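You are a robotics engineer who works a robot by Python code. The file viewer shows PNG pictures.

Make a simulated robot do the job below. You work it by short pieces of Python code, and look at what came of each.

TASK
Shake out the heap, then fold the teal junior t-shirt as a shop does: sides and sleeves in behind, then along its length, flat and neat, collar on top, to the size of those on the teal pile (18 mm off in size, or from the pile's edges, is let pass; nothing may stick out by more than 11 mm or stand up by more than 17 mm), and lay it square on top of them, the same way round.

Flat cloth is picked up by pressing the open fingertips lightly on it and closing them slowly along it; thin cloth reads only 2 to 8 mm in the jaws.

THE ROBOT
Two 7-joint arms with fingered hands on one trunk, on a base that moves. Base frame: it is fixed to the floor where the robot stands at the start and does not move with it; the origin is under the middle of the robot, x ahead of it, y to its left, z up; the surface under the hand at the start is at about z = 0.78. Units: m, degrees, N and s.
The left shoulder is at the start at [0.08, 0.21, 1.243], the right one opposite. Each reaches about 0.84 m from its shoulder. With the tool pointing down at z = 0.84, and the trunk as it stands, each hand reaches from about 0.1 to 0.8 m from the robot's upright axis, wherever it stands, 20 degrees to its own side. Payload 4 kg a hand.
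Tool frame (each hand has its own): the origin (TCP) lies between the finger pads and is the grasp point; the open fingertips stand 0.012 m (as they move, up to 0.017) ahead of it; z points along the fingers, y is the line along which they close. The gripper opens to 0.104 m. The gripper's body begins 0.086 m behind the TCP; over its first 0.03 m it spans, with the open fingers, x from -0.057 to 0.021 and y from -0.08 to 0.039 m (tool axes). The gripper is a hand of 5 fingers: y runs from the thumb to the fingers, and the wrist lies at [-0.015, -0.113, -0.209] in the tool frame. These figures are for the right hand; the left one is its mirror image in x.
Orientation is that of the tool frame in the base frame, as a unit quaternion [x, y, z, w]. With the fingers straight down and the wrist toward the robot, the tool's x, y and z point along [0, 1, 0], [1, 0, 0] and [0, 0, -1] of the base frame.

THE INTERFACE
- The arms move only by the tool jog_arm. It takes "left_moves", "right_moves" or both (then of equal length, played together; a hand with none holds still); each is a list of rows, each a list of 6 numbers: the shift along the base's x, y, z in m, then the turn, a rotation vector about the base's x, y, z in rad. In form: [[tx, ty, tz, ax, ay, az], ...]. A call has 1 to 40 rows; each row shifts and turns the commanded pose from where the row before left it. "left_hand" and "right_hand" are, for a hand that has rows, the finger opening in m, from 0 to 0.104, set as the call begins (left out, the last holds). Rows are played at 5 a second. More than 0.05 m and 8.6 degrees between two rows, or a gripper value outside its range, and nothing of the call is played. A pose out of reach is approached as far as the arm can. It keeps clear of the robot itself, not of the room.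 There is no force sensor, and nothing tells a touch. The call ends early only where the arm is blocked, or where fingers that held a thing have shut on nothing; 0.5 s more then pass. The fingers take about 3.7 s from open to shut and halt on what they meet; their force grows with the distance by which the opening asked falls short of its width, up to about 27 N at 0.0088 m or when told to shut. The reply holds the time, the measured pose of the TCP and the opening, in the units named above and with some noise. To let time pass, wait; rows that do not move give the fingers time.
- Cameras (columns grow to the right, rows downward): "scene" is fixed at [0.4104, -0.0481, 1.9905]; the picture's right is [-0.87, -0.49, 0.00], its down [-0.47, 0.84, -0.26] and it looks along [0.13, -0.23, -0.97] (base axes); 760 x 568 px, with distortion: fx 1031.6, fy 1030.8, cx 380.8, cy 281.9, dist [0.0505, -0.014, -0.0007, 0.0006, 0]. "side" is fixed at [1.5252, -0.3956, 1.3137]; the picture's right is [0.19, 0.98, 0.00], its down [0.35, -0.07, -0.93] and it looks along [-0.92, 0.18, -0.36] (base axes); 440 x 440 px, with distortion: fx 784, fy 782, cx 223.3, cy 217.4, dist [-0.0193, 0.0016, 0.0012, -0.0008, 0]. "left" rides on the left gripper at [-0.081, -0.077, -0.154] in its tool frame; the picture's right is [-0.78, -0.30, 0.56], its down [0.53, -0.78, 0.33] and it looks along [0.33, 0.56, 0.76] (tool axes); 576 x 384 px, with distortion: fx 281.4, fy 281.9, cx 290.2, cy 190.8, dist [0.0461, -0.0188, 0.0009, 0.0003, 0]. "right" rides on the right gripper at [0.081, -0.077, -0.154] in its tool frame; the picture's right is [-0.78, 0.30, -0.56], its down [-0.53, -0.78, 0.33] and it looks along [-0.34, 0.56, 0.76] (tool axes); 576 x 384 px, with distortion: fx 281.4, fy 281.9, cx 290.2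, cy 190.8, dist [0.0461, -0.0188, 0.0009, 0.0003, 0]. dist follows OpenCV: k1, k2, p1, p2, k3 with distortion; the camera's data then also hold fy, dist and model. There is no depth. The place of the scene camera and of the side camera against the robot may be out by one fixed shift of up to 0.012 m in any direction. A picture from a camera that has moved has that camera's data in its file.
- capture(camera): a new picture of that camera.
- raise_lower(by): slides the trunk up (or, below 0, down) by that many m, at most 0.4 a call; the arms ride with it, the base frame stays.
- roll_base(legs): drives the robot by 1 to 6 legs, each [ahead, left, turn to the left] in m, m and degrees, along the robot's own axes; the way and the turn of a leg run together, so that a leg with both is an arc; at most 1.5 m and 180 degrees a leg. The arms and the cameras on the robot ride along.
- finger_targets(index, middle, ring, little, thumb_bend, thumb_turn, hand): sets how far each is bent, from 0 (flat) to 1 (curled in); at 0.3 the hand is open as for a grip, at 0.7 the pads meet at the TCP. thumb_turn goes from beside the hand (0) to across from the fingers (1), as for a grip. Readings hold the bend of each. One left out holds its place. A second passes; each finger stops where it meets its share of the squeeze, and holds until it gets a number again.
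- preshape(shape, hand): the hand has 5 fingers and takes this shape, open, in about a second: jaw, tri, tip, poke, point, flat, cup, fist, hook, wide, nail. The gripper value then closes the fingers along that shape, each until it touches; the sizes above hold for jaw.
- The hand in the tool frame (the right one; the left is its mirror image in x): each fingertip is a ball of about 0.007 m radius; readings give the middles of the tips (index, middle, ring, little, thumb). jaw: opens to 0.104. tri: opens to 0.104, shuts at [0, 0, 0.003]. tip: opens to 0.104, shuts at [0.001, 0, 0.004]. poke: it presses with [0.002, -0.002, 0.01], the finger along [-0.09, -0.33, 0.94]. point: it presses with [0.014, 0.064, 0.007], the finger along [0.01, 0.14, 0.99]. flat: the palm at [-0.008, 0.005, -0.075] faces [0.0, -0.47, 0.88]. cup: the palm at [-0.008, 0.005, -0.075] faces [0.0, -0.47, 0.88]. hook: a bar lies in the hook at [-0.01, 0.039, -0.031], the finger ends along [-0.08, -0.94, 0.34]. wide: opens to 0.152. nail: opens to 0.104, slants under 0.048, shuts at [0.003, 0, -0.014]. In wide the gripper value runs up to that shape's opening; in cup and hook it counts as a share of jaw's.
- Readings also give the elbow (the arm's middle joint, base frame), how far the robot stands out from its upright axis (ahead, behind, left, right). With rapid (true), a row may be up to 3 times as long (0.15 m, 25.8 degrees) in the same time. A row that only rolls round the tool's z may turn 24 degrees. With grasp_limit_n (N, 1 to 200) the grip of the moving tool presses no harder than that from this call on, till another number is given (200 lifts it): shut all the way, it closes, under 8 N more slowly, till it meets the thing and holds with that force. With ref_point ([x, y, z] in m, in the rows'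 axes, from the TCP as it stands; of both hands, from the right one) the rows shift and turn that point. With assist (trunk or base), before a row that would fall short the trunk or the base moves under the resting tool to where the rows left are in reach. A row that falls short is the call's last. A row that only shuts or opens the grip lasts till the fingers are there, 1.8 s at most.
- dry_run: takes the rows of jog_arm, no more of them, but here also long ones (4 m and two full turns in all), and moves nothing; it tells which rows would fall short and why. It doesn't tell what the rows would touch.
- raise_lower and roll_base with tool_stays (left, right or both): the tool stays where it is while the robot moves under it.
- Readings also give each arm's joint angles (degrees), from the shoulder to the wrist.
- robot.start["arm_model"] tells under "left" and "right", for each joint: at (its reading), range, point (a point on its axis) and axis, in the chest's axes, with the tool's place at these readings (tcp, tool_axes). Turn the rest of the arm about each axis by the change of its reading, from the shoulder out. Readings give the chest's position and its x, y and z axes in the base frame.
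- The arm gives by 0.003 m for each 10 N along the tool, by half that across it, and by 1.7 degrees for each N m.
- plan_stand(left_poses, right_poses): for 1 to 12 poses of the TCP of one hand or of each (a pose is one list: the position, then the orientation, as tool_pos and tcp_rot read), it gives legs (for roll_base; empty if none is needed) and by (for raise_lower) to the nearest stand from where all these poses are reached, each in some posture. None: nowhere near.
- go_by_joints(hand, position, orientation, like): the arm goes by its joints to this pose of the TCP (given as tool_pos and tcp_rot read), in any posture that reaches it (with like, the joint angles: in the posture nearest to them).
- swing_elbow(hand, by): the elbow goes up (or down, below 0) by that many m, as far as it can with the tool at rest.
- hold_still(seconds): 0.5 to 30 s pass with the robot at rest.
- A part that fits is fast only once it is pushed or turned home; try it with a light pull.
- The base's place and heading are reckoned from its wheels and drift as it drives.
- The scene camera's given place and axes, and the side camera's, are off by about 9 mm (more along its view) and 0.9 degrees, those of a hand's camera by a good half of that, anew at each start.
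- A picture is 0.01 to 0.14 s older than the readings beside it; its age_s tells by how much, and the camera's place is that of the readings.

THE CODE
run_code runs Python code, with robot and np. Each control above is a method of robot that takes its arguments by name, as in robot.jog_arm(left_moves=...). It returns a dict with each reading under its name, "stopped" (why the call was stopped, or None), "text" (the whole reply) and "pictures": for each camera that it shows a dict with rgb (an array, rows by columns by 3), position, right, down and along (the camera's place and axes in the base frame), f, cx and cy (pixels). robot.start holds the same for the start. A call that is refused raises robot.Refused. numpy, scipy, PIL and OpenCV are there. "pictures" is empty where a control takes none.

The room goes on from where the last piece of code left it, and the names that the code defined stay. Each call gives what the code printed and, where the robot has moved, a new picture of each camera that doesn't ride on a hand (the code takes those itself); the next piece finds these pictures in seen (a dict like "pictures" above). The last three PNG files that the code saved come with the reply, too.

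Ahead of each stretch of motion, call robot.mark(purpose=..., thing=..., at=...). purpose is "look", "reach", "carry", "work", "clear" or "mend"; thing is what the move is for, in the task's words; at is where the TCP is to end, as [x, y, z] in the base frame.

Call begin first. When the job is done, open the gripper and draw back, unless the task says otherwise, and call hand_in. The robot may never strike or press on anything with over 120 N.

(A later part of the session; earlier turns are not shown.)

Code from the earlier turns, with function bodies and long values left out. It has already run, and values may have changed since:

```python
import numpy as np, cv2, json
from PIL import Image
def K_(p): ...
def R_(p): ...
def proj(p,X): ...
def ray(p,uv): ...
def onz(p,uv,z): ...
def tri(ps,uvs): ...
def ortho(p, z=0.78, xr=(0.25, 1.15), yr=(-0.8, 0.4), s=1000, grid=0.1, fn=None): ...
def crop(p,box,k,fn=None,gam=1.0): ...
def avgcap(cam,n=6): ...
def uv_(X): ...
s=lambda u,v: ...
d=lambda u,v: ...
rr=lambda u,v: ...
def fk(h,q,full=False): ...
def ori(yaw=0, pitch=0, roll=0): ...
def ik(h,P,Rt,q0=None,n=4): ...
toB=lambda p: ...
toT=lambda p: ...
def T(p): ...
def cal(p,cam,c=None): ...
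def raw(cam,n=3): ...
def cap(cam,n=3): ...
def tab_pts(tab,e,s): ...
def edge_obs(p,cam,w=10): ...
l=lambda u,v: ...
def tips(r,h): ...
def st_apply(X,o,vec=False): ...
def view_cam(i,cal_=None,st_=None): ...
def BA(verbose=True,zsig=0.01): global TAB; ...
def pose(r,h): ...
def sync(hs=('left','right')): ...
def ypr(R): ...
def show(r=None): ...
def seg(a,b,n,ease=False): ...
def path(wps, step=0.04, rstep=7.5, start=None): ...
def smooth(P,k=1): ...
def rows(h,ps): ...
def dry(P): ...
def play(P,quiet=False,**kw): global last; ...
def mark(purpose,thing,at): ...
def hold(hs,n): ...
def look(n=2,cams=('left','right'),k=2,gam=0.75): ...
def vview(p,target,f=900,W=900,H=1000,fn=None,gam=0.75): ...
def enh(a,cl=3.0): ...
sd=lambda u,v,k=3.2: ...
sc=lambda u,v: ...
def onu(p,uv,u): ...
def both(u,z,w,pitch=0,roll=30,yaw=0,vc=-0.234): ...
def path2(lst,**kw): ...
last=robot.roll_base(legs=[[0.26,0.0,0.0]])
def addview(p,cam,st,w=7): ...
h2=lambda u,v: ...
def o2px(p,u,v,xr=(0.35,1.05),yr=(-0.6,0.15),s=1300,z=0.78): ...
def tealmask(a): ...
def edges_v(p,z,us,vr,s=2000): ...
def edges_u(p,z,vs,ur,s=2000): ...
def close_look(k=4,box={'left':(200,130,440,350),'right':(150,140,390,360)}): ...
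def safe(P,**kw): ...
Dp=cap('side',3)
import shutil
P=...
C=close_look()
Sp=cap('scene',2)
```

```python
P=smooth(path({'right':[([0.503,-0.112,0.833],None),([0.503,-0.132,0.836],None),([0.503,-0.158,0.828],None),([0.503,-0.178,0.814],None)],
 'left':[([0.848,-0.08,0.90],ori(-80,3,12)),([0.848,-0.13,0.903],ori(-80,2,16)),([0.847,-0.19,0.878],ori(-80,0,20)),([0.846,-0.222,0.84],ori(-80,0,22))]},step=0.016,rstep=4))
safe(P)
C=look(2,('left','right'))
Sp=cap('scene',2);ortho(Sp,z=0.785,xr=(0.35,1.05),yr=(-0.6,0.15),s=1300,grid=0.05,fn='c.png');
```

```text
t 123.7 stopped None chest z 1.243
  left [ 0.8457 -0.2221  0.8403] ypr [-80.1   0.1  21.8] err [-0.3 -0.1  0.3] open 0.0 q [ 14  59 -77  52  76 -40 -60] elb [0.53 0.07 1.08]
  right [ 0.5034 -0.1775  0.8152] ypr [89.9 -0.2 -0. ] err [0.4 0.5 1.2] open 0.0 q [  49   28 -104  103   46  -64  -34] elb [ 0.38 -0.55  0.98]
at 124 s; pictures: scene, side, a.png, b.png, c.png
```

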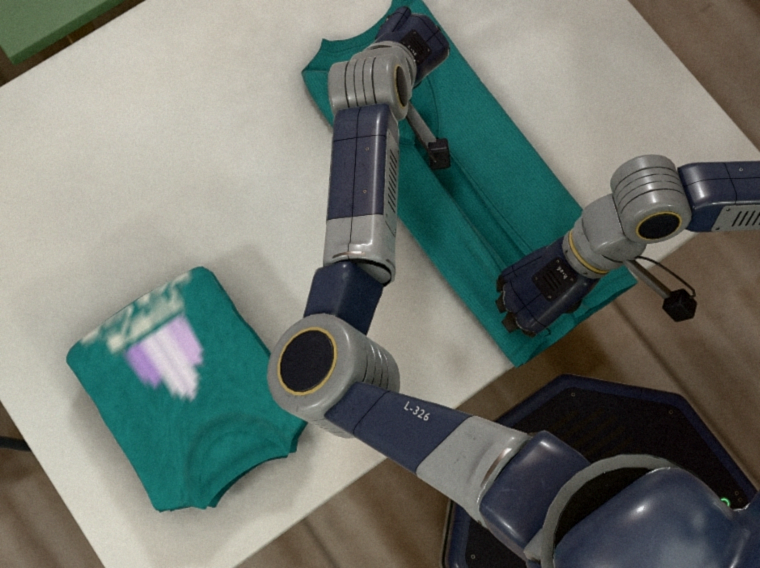

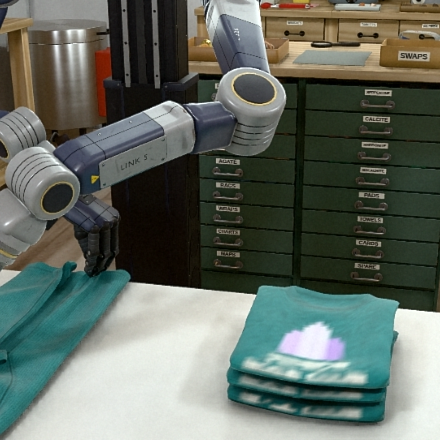

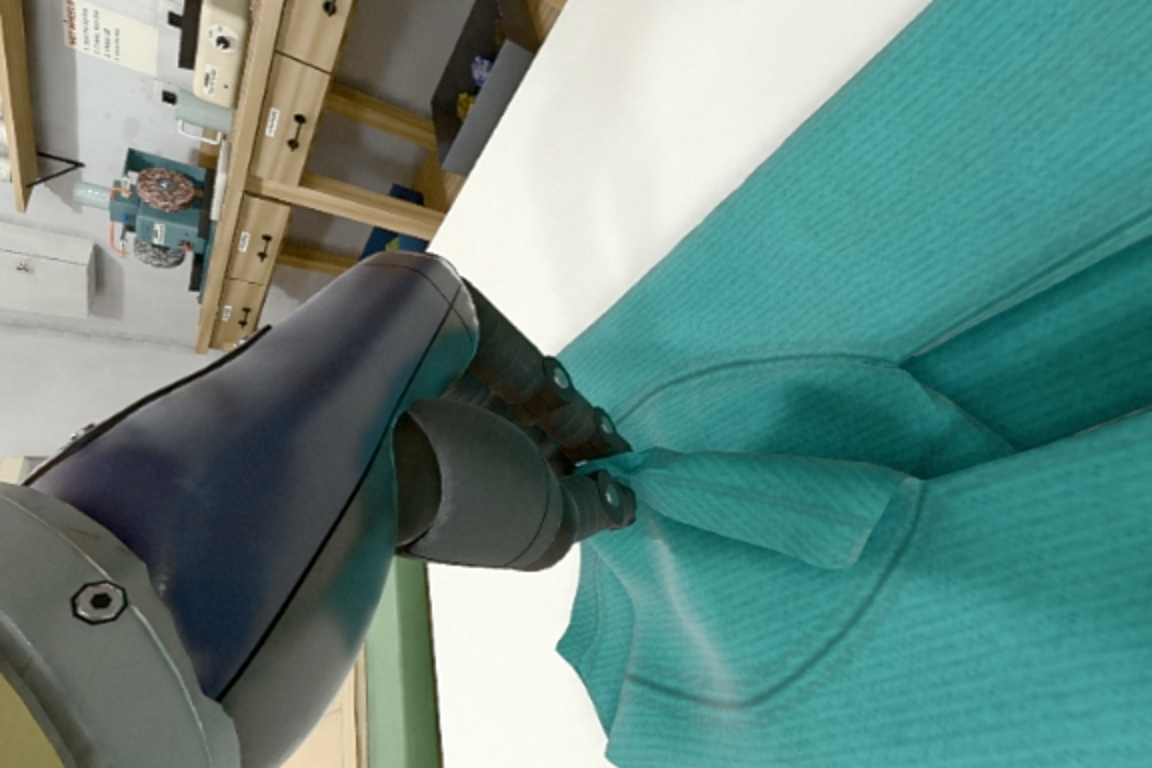

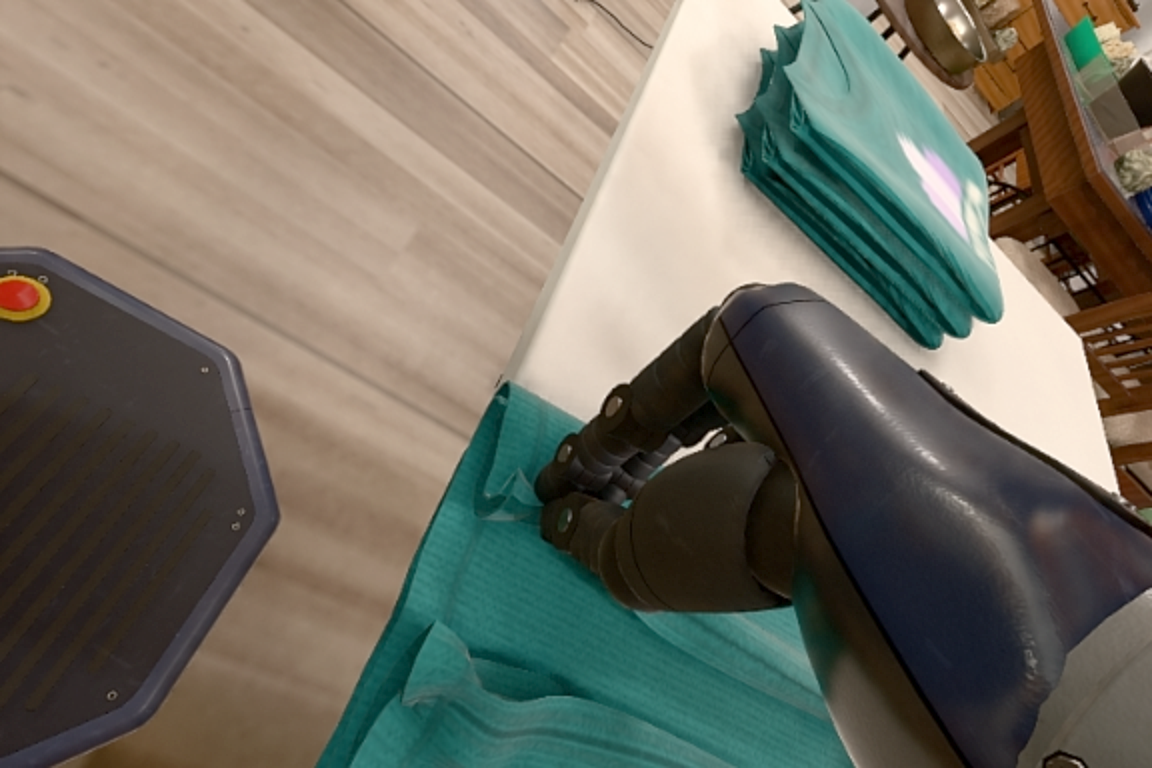

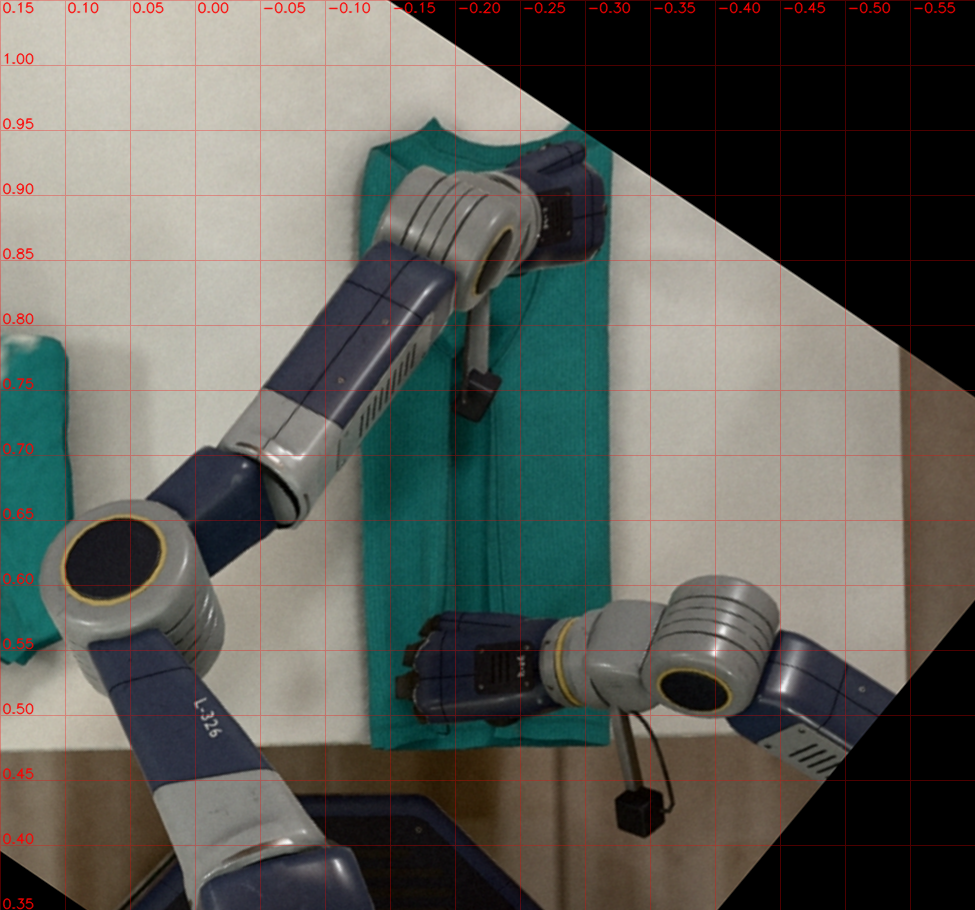

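```python
P=path({'right':[([0.503,-0.178,0.806],None)],'left':[([0.846,-0.232,0.815],ori(-80,-8,20))]},step=0.007,rstep=3)
play(P,quiet=True)
mark('clear','left side of the teal t-shirt',[0.80,-0.17,0.90])
H=hold(['left','right'],3)
P=smooth(path({'right':[([0.503,-0.179,0.82],None),([0.53,-0.24,0.885],ori(75))],'left':[([0.846,-0.234,0.829],None),([0.80,-0.19,0.90],ori(-70,0,12))]},step=[0.007,0.02],rstep=4))
play({h:H[h]+P[h] for h in P},left_hand=0.025,right_hand=0.025)
C=look(2,('left','right'))
Sp=cap('scene',2);ortho(Sp,z=0.785,xr=(0.35,1.05),yr=(-0.6,0.15),s=1300,grid=0.05,fn='c.png');
```

```text
t 129.4 stopped None chest z 1.243
  left [ 0.7989 -0.191   0.8994] ypr [-70.3   0.   11.9] err [-1.1 -1.  -0.6] open 0.0267 q [ 25  63 -80  70  71 -52 -36] elb [0.52 0.12 1.1 ]
  right [ 0.53   -0.2388  0.8857] ypr [75.2  0.2  0.2] err [-0.   1.2  0.7] open 0.0269 q [  63   32 -103  118   47  -72  -22] elb [ 0.35 -0.59  0.99]
at 129 s; pictures: scene, side, a.png, b.png, c.png
```

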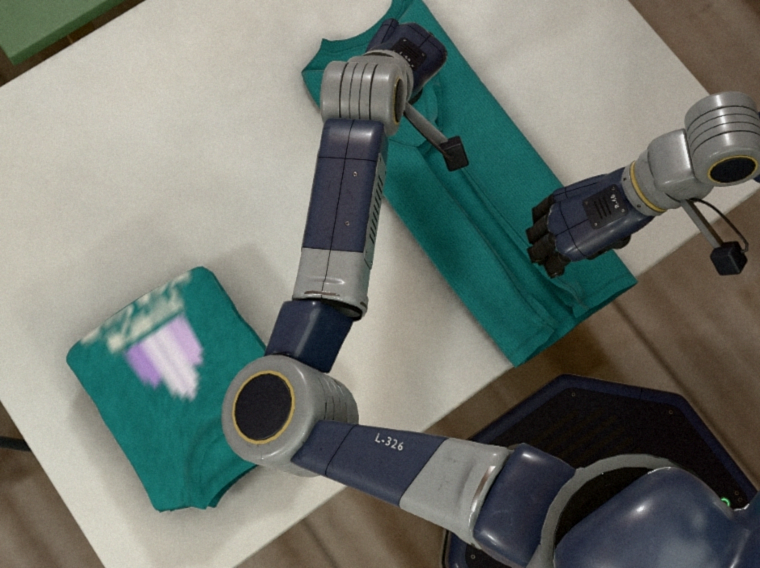

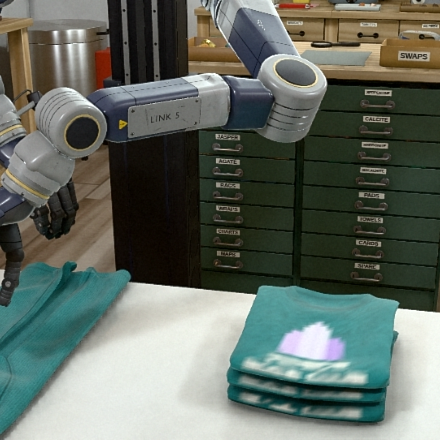

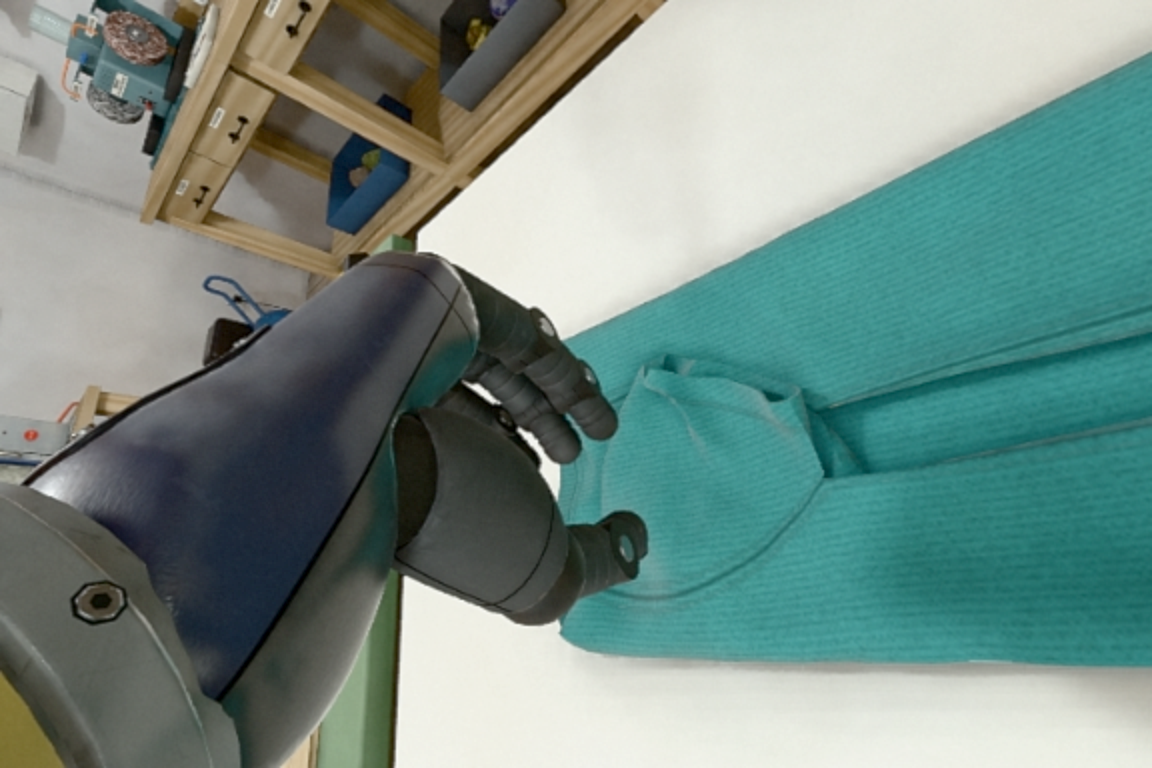

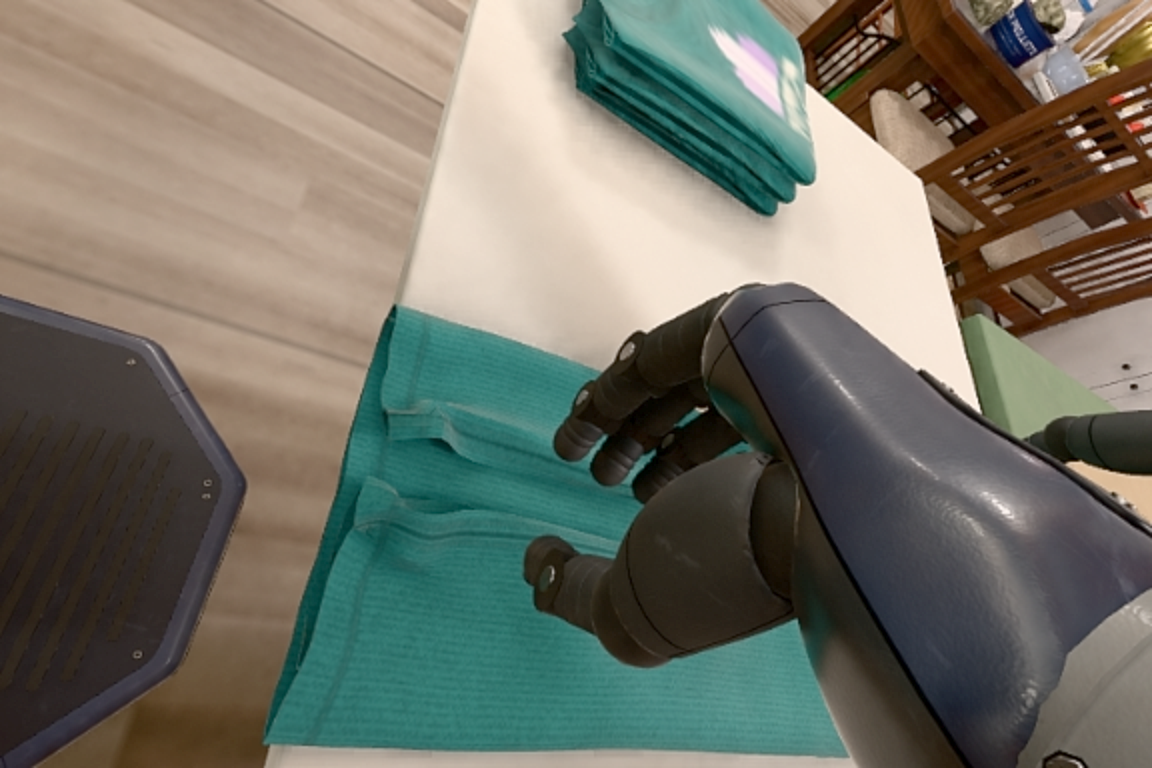

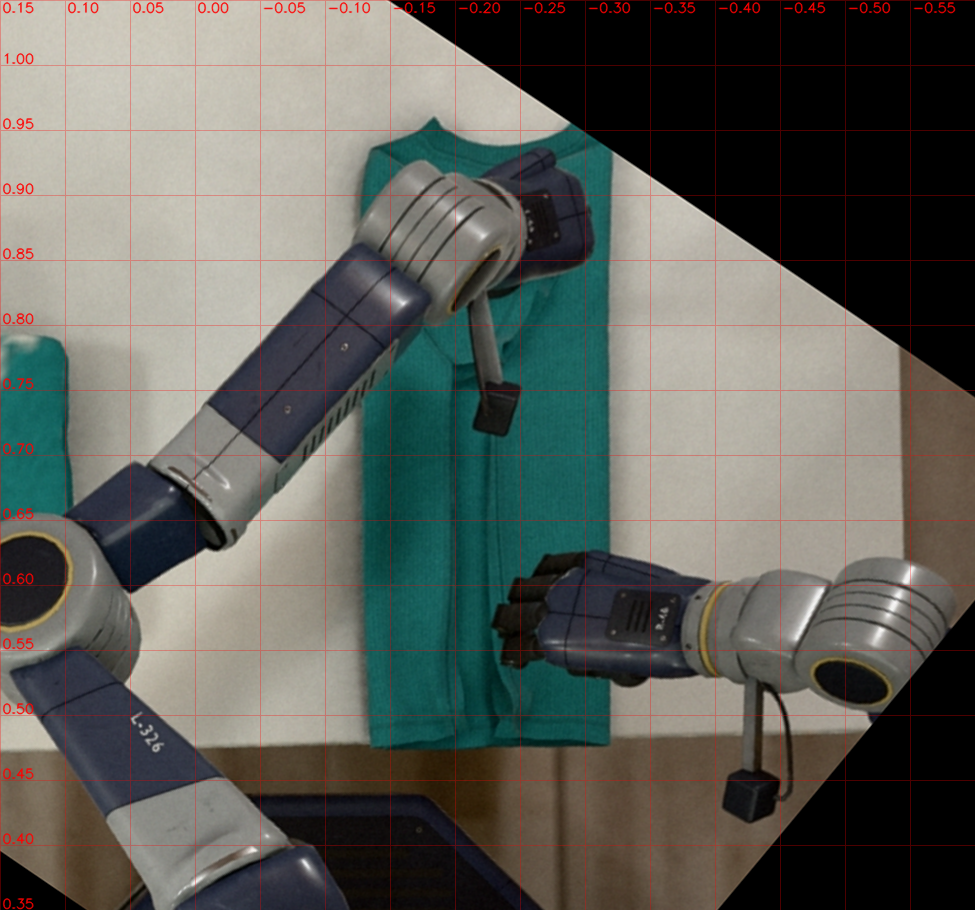

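```python
crop(C['right'],(260,0,430,115),6.5,'b.png',0.7)
vc=-0.226
mark('reach','hem of the teal t-shirt',[0.55,vc-0.068,0.794])
P=smooth(path({'right':[([0.545,-0.305,0.86],ori(50)),([0.55,vc-0.068,0.812],ori(38))],'left':[([0.62,-0.15,0.87],ori(-48)),([0.55,vc+0.068,0.812],ori(-38))]},step=0.025,rstep=5))
Q=path2([both(0.55,0.7945,0.068,0,0,38,vc)],step=0.005,start={h:P[h][-1] for h in P})
P={h:P[h]+Q[h] for h in P}
safe(P)
C=close_look()
Sp=cap('scene',2);ortho(Sp,z=0.785,xr=(0.35,1.05),yr=(-0.6,0.15),s=1300,grid=0.05,fn='c.png');
```

```text
t 133.0 stopped None chest z 1.2427
  left [ 0.5487 -0.1592  0.7953] ypr [-38.3   0.2  -0.1] err [-1.3 -1.2  0.8] open 0.0265 q [  82   35 -133  112   12  -51   22] elb [0.3  0.17 1.01]
  right [ 0.5497 -0.2927  0.7958] ypr [38.3 -0.1  0.2] err [-0.3  1.3  1.3] open 0.0269 q [  87   35 -135  112   14  -51   18] elb [ 0.29 -0.62  1.01]
at 133 s; pictures: scene, side, b.png, a.png, c.png
```

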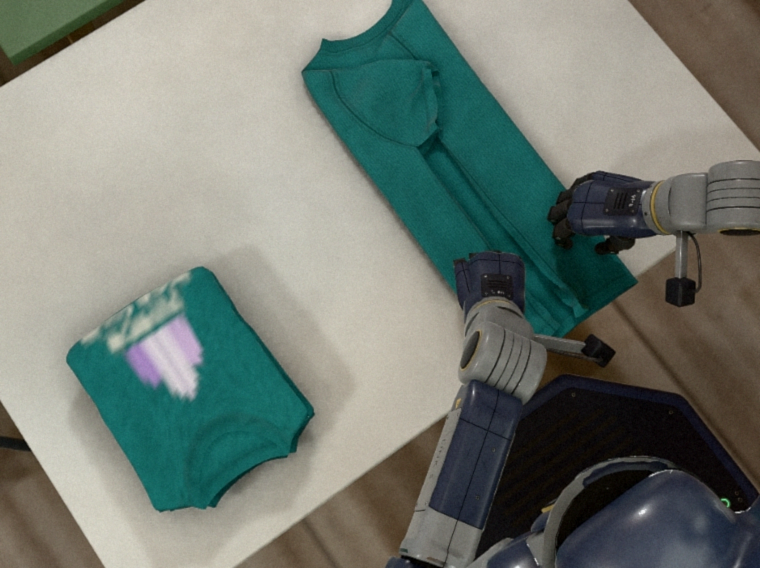

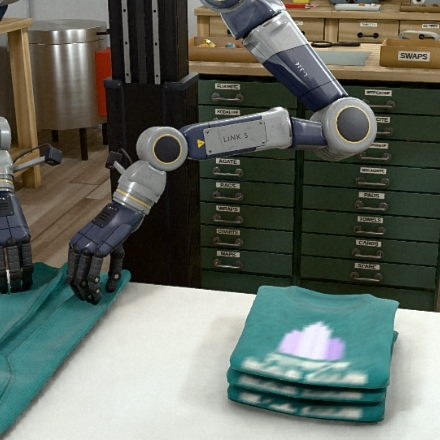

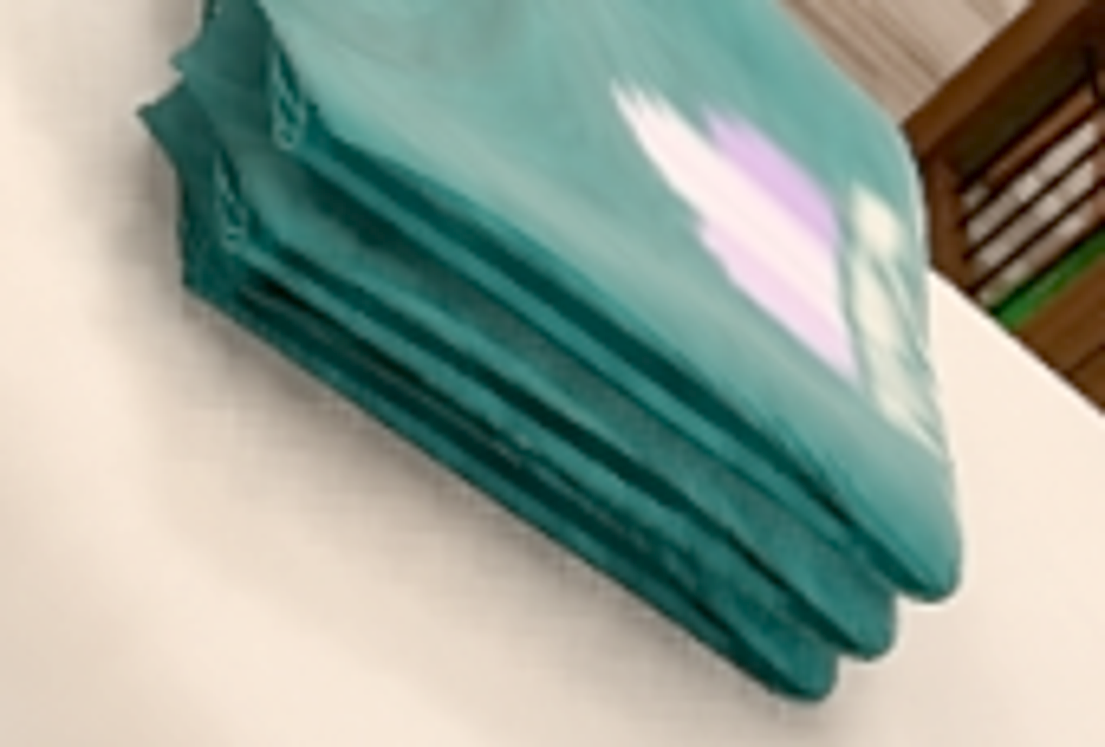

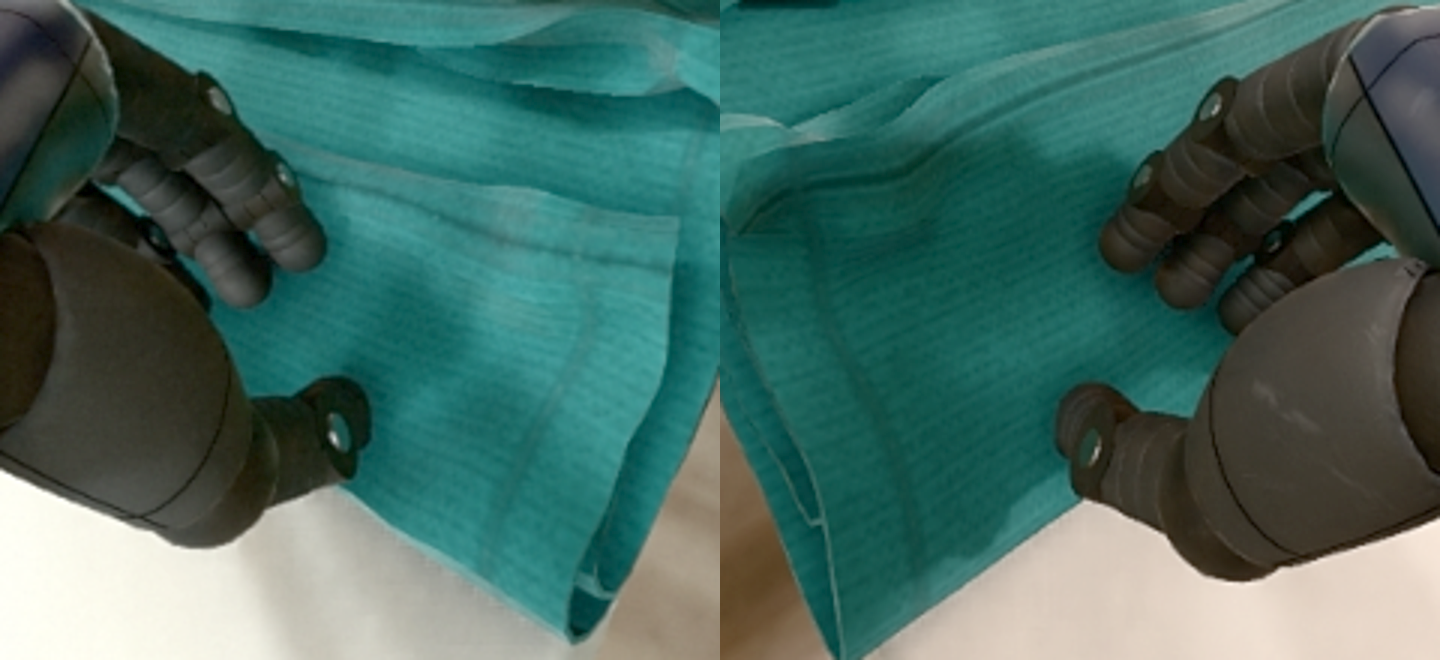

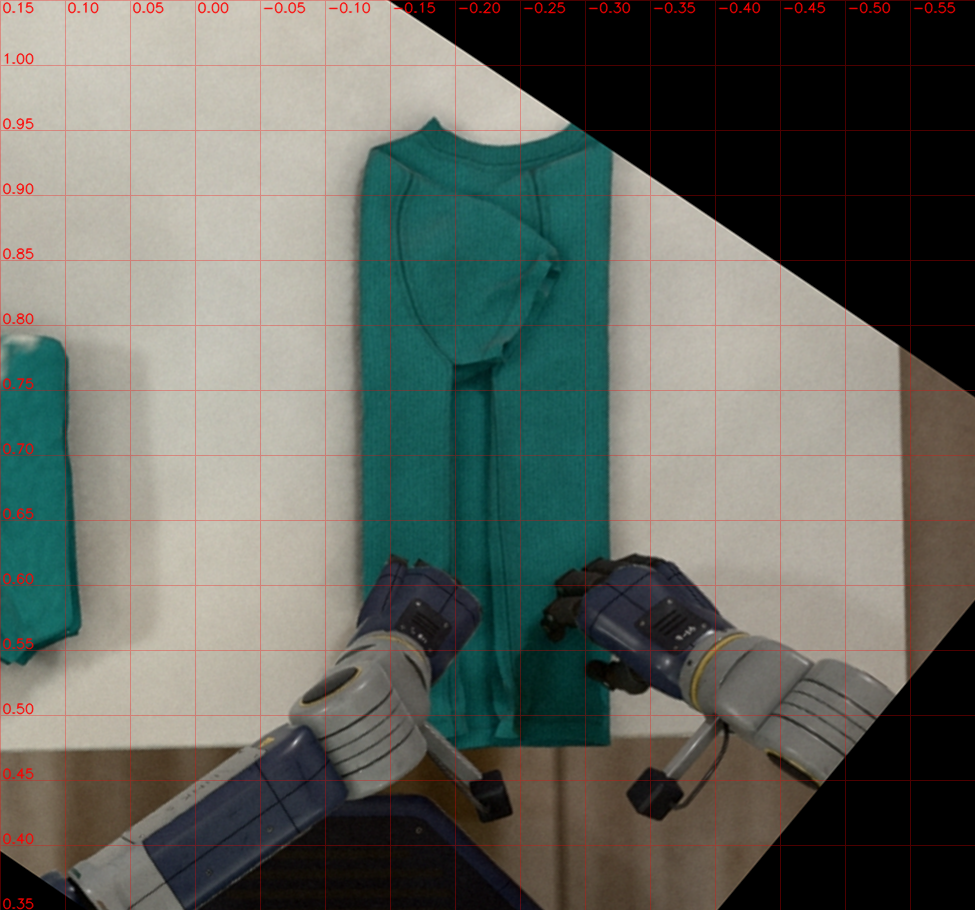

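```python
mark('work','draw the hem over the table edge',[0.51,vc-0.068,0.7935])
P=path2([both(0.55,0.7932,0.068,0,0,38,vc),both(0.53,0.7932,0.068,0,0,38,vc)],step=0.005)
safe(P)
C=close_look()
Sp=cap('scene',2);ortho(Sp,z=0.785,xr=(0.35,1.05),yr=(-0.6,0.15),s=1300,grid=0.05,fn='c.png');
```

```text
t 134.5 stopped None chest z 1.2424
  left [ 0.5297 -0.1596  0.7954] ypr [-38.3   0.4  -0.1] err [-0.3 -1.6  2.2] open 0.0236 q [  85   37 -139  114    8  -50   25] elb [0.29 0.18 1.01]
  right [ 0.5309 -0.2926  0.7951] ypr [38.2  0.1  0.2] err [0.9 1.4 1.9] open 0.027 q [  87   39 -140  115    9  -49   25] elb [ 0.29 -0.63  1.02]
at 136 s; pictures: scene, side, a.png, c.png
```

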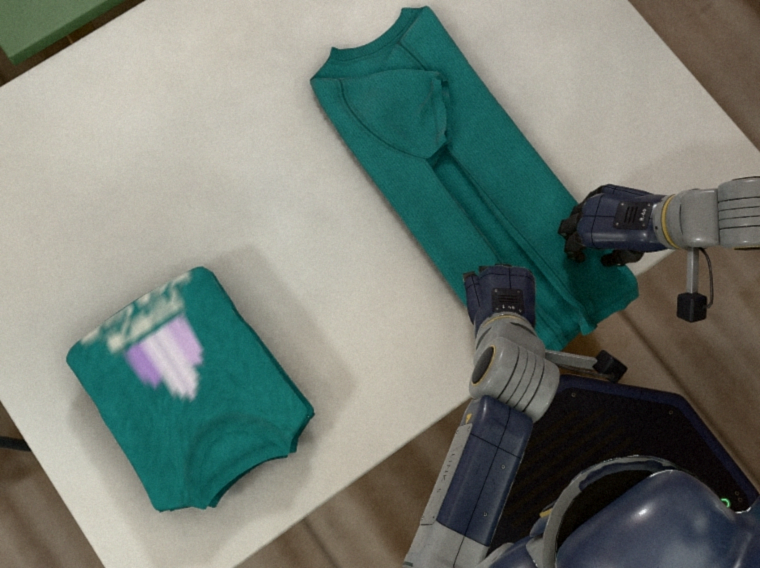

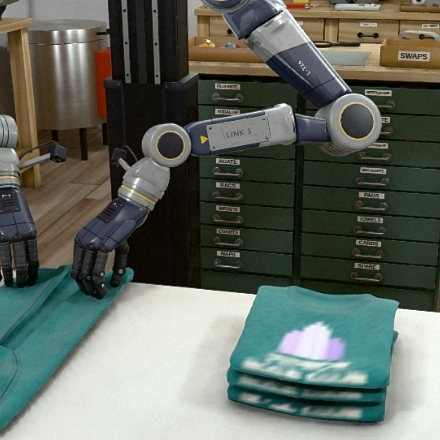

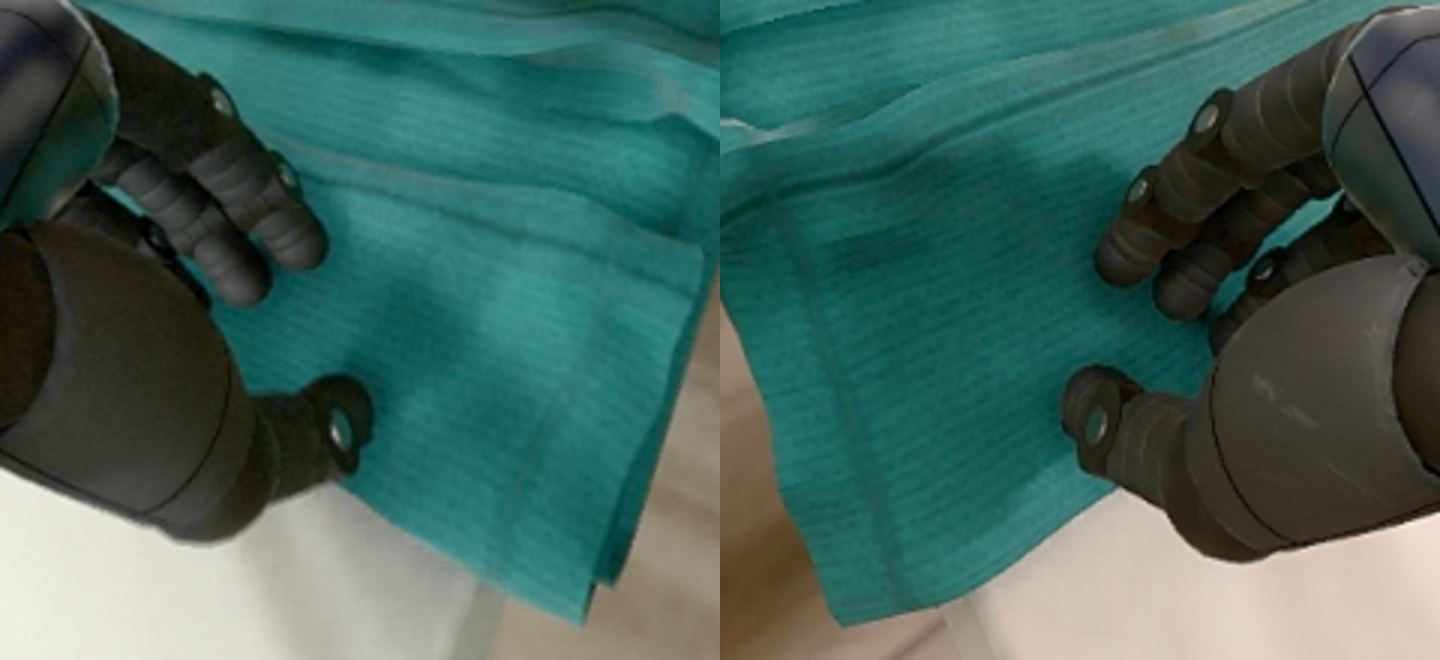

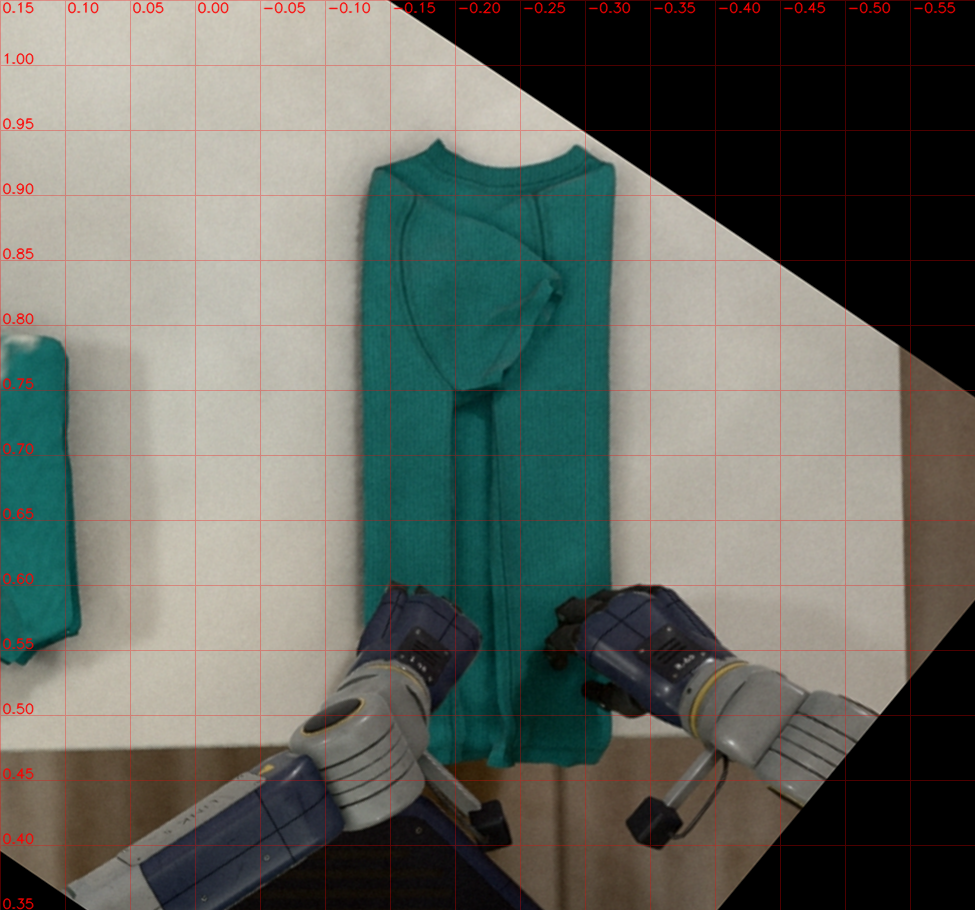

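```python
P=path2([both(0.521,0.7937,0.068,0,0,38,vc)],step=0.005)
play(P,quiet=True)
mark('reach','shoulder corners of the teal t-shirt',[0.908,-0.311,0.793])
P=smooth(path({'left':[([0.523,-0.158,0.815],None),([0.60,-0.15,0.86],ori(-38,0,-4)),([0.82,-0.148,0.865],ori(-33,0,-6)),([0.905,-0.150,0.835],ori(-30,0,-6))],
 'right':[([0.523,-0.294,0.815],None),([0.60,-0.305,0.86],ori(32,0,2)),([0.82,-0.312,0.865],ori(12,0,2)),([0.905,-0.311,0.835],ori(4,0,2))]},step=[0.011,0.03,0.04,0.025],rstep=5))
safe(P,left_hand=0.032,right_hand=0.032)
C=look(2,('left','right'))
Sp=cap('scene',2);ortho(Sp,z=0.785,xr=(0.35,1.05),yr=(-0.6,0.15),s=1300,grid=0.05,fn='c.png');
```

```text
t 140.9 stopped None chest z 1.2427
  left [ 0.9042 -0.1507  0.8348] ypr [-30.2   0.1  -6.2] err [-0.8 -0.7 -0.2] open 0.032 q [  8  62 -63  30  70 -44 -19] elb [0.54 0.05 1.09]
  right [ 0.9054 -0.3096  0.836 ] ypr [ 4.1 -0.1  1.9] err [0.4 1.4 1. ] open 0.032 q [ 12  58 -67  44  34 -48  34] elb [ 0.54 -0.5   1.08]
at 141 s; pictures: scene, side, a.png, b.png, c.png
```

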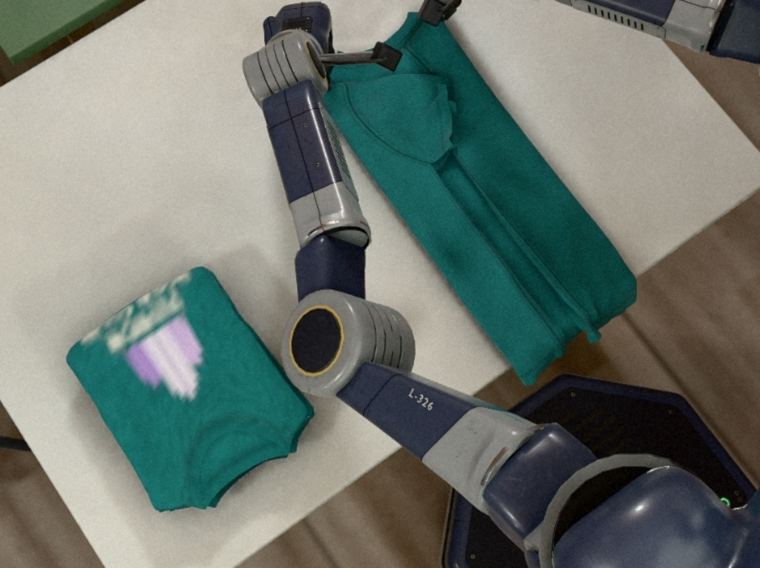

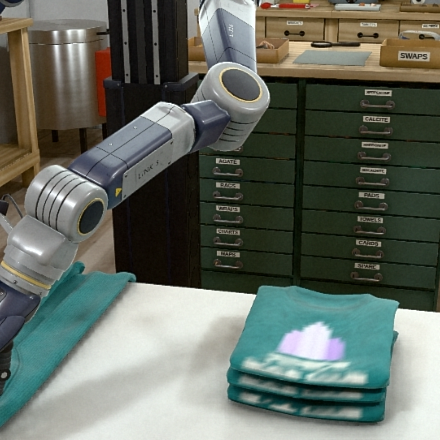

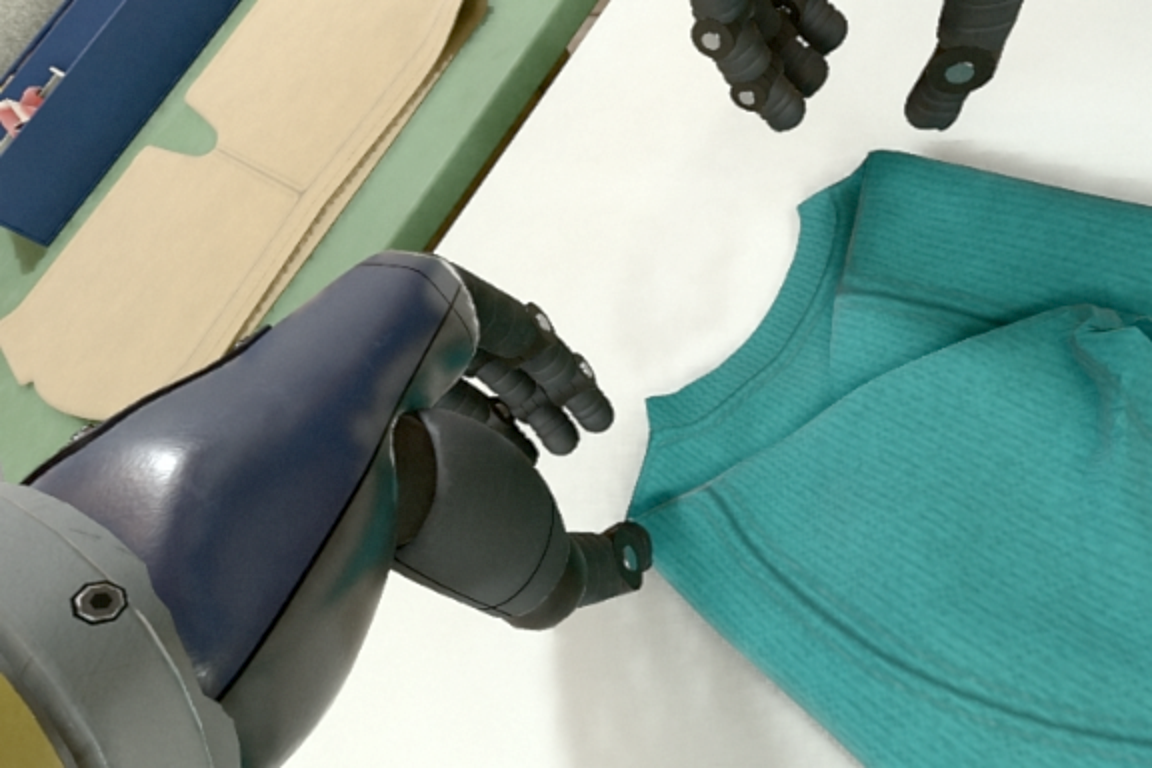

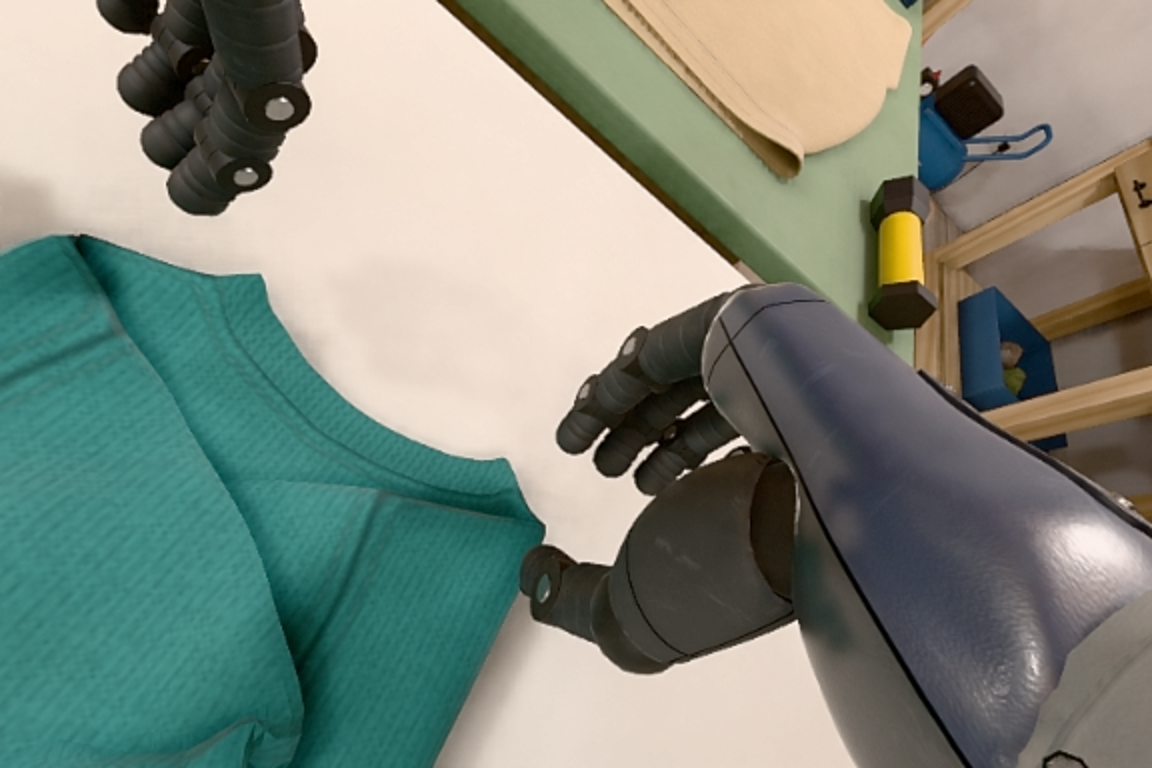

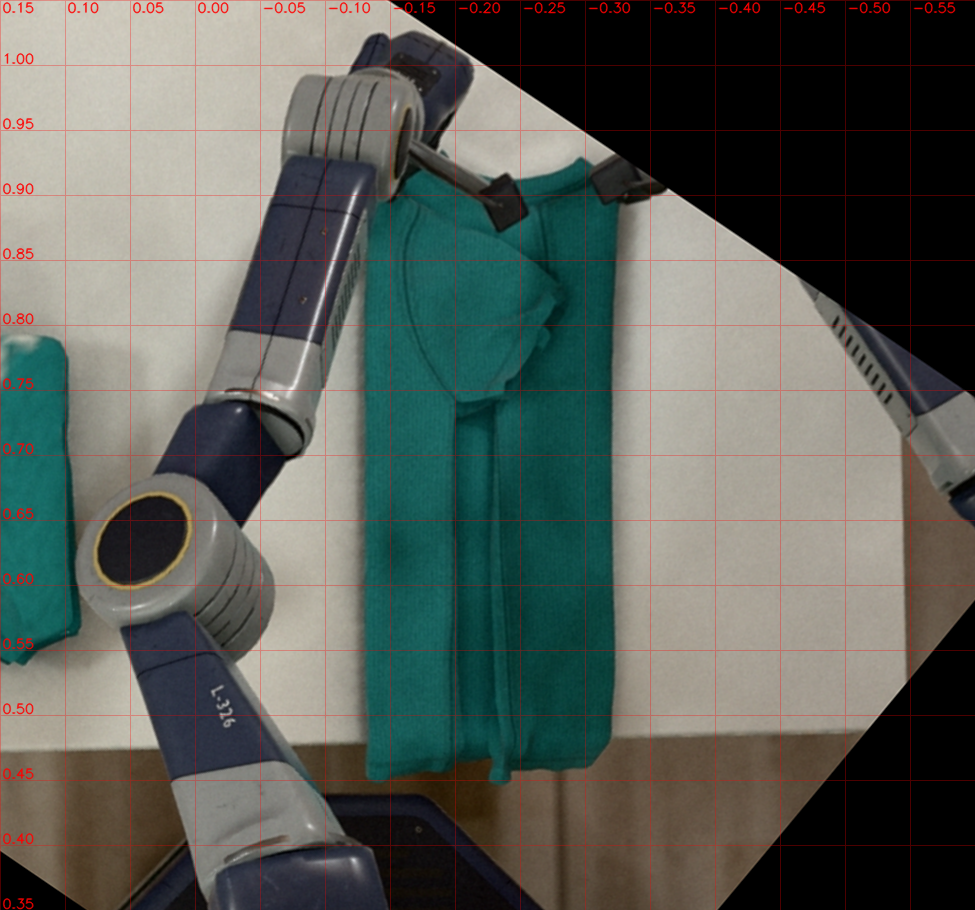

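```python
def ov(p,z,xr,yr,s,pts,fn,grid=0.02):
    im=enh(ortho(p,z=z,xr=xr,yr=yr,s=s,grid=grid),1.5).copy()
    for X in pts: cv2.circle(im,(int((yr[1]-X[1])*s),int((xr[1]-X[0])*s)),int(0.007*s),(255,255,0),1)
    Image.fromarray(im).save(fn)
pts=np.vstack([tips(last,'left'),tips(last,'right')])
ov(C['left'],0.785,(0.82,0.97),(-0.35,-0.10),4500,pts,'a.png');ov(C['right'],0.785,(0.82,0.97),(-0.35,-0.10),4500,pts,'b.png')
print(tri([C['left'],C['right']],[h2(647,398),h2(261,274)]),tri([C['left'],C['right']],[h2(800,206),h2(506,459)]),tri([C['left'],C['right']],[h2(872,152),h2(545,528)]),tri([C['left'],C['right']],[h2(628,520),h2(78,235)]))
```

```text
(array([ 0.9278675 , -0.18643448,  0.79980252]), [0.0001494408225367209, 0.00014944082253646286]) (array([ 0.9300536 , -0.29732327,  0.78198653]), [9.082354809242787e-05, 9.082354809226257e-05]) (array([ 0.91061873, -0.3220623 ,  0.79214466]), [0.00038628340116082766, 0.00038628340116076944]) (array([ 0.90826538, -0.14214971,  0.79183484]), [0.0003580869518721961, 0.00035808695187203223])
at 141 s; pictures: a.png, b.png
```

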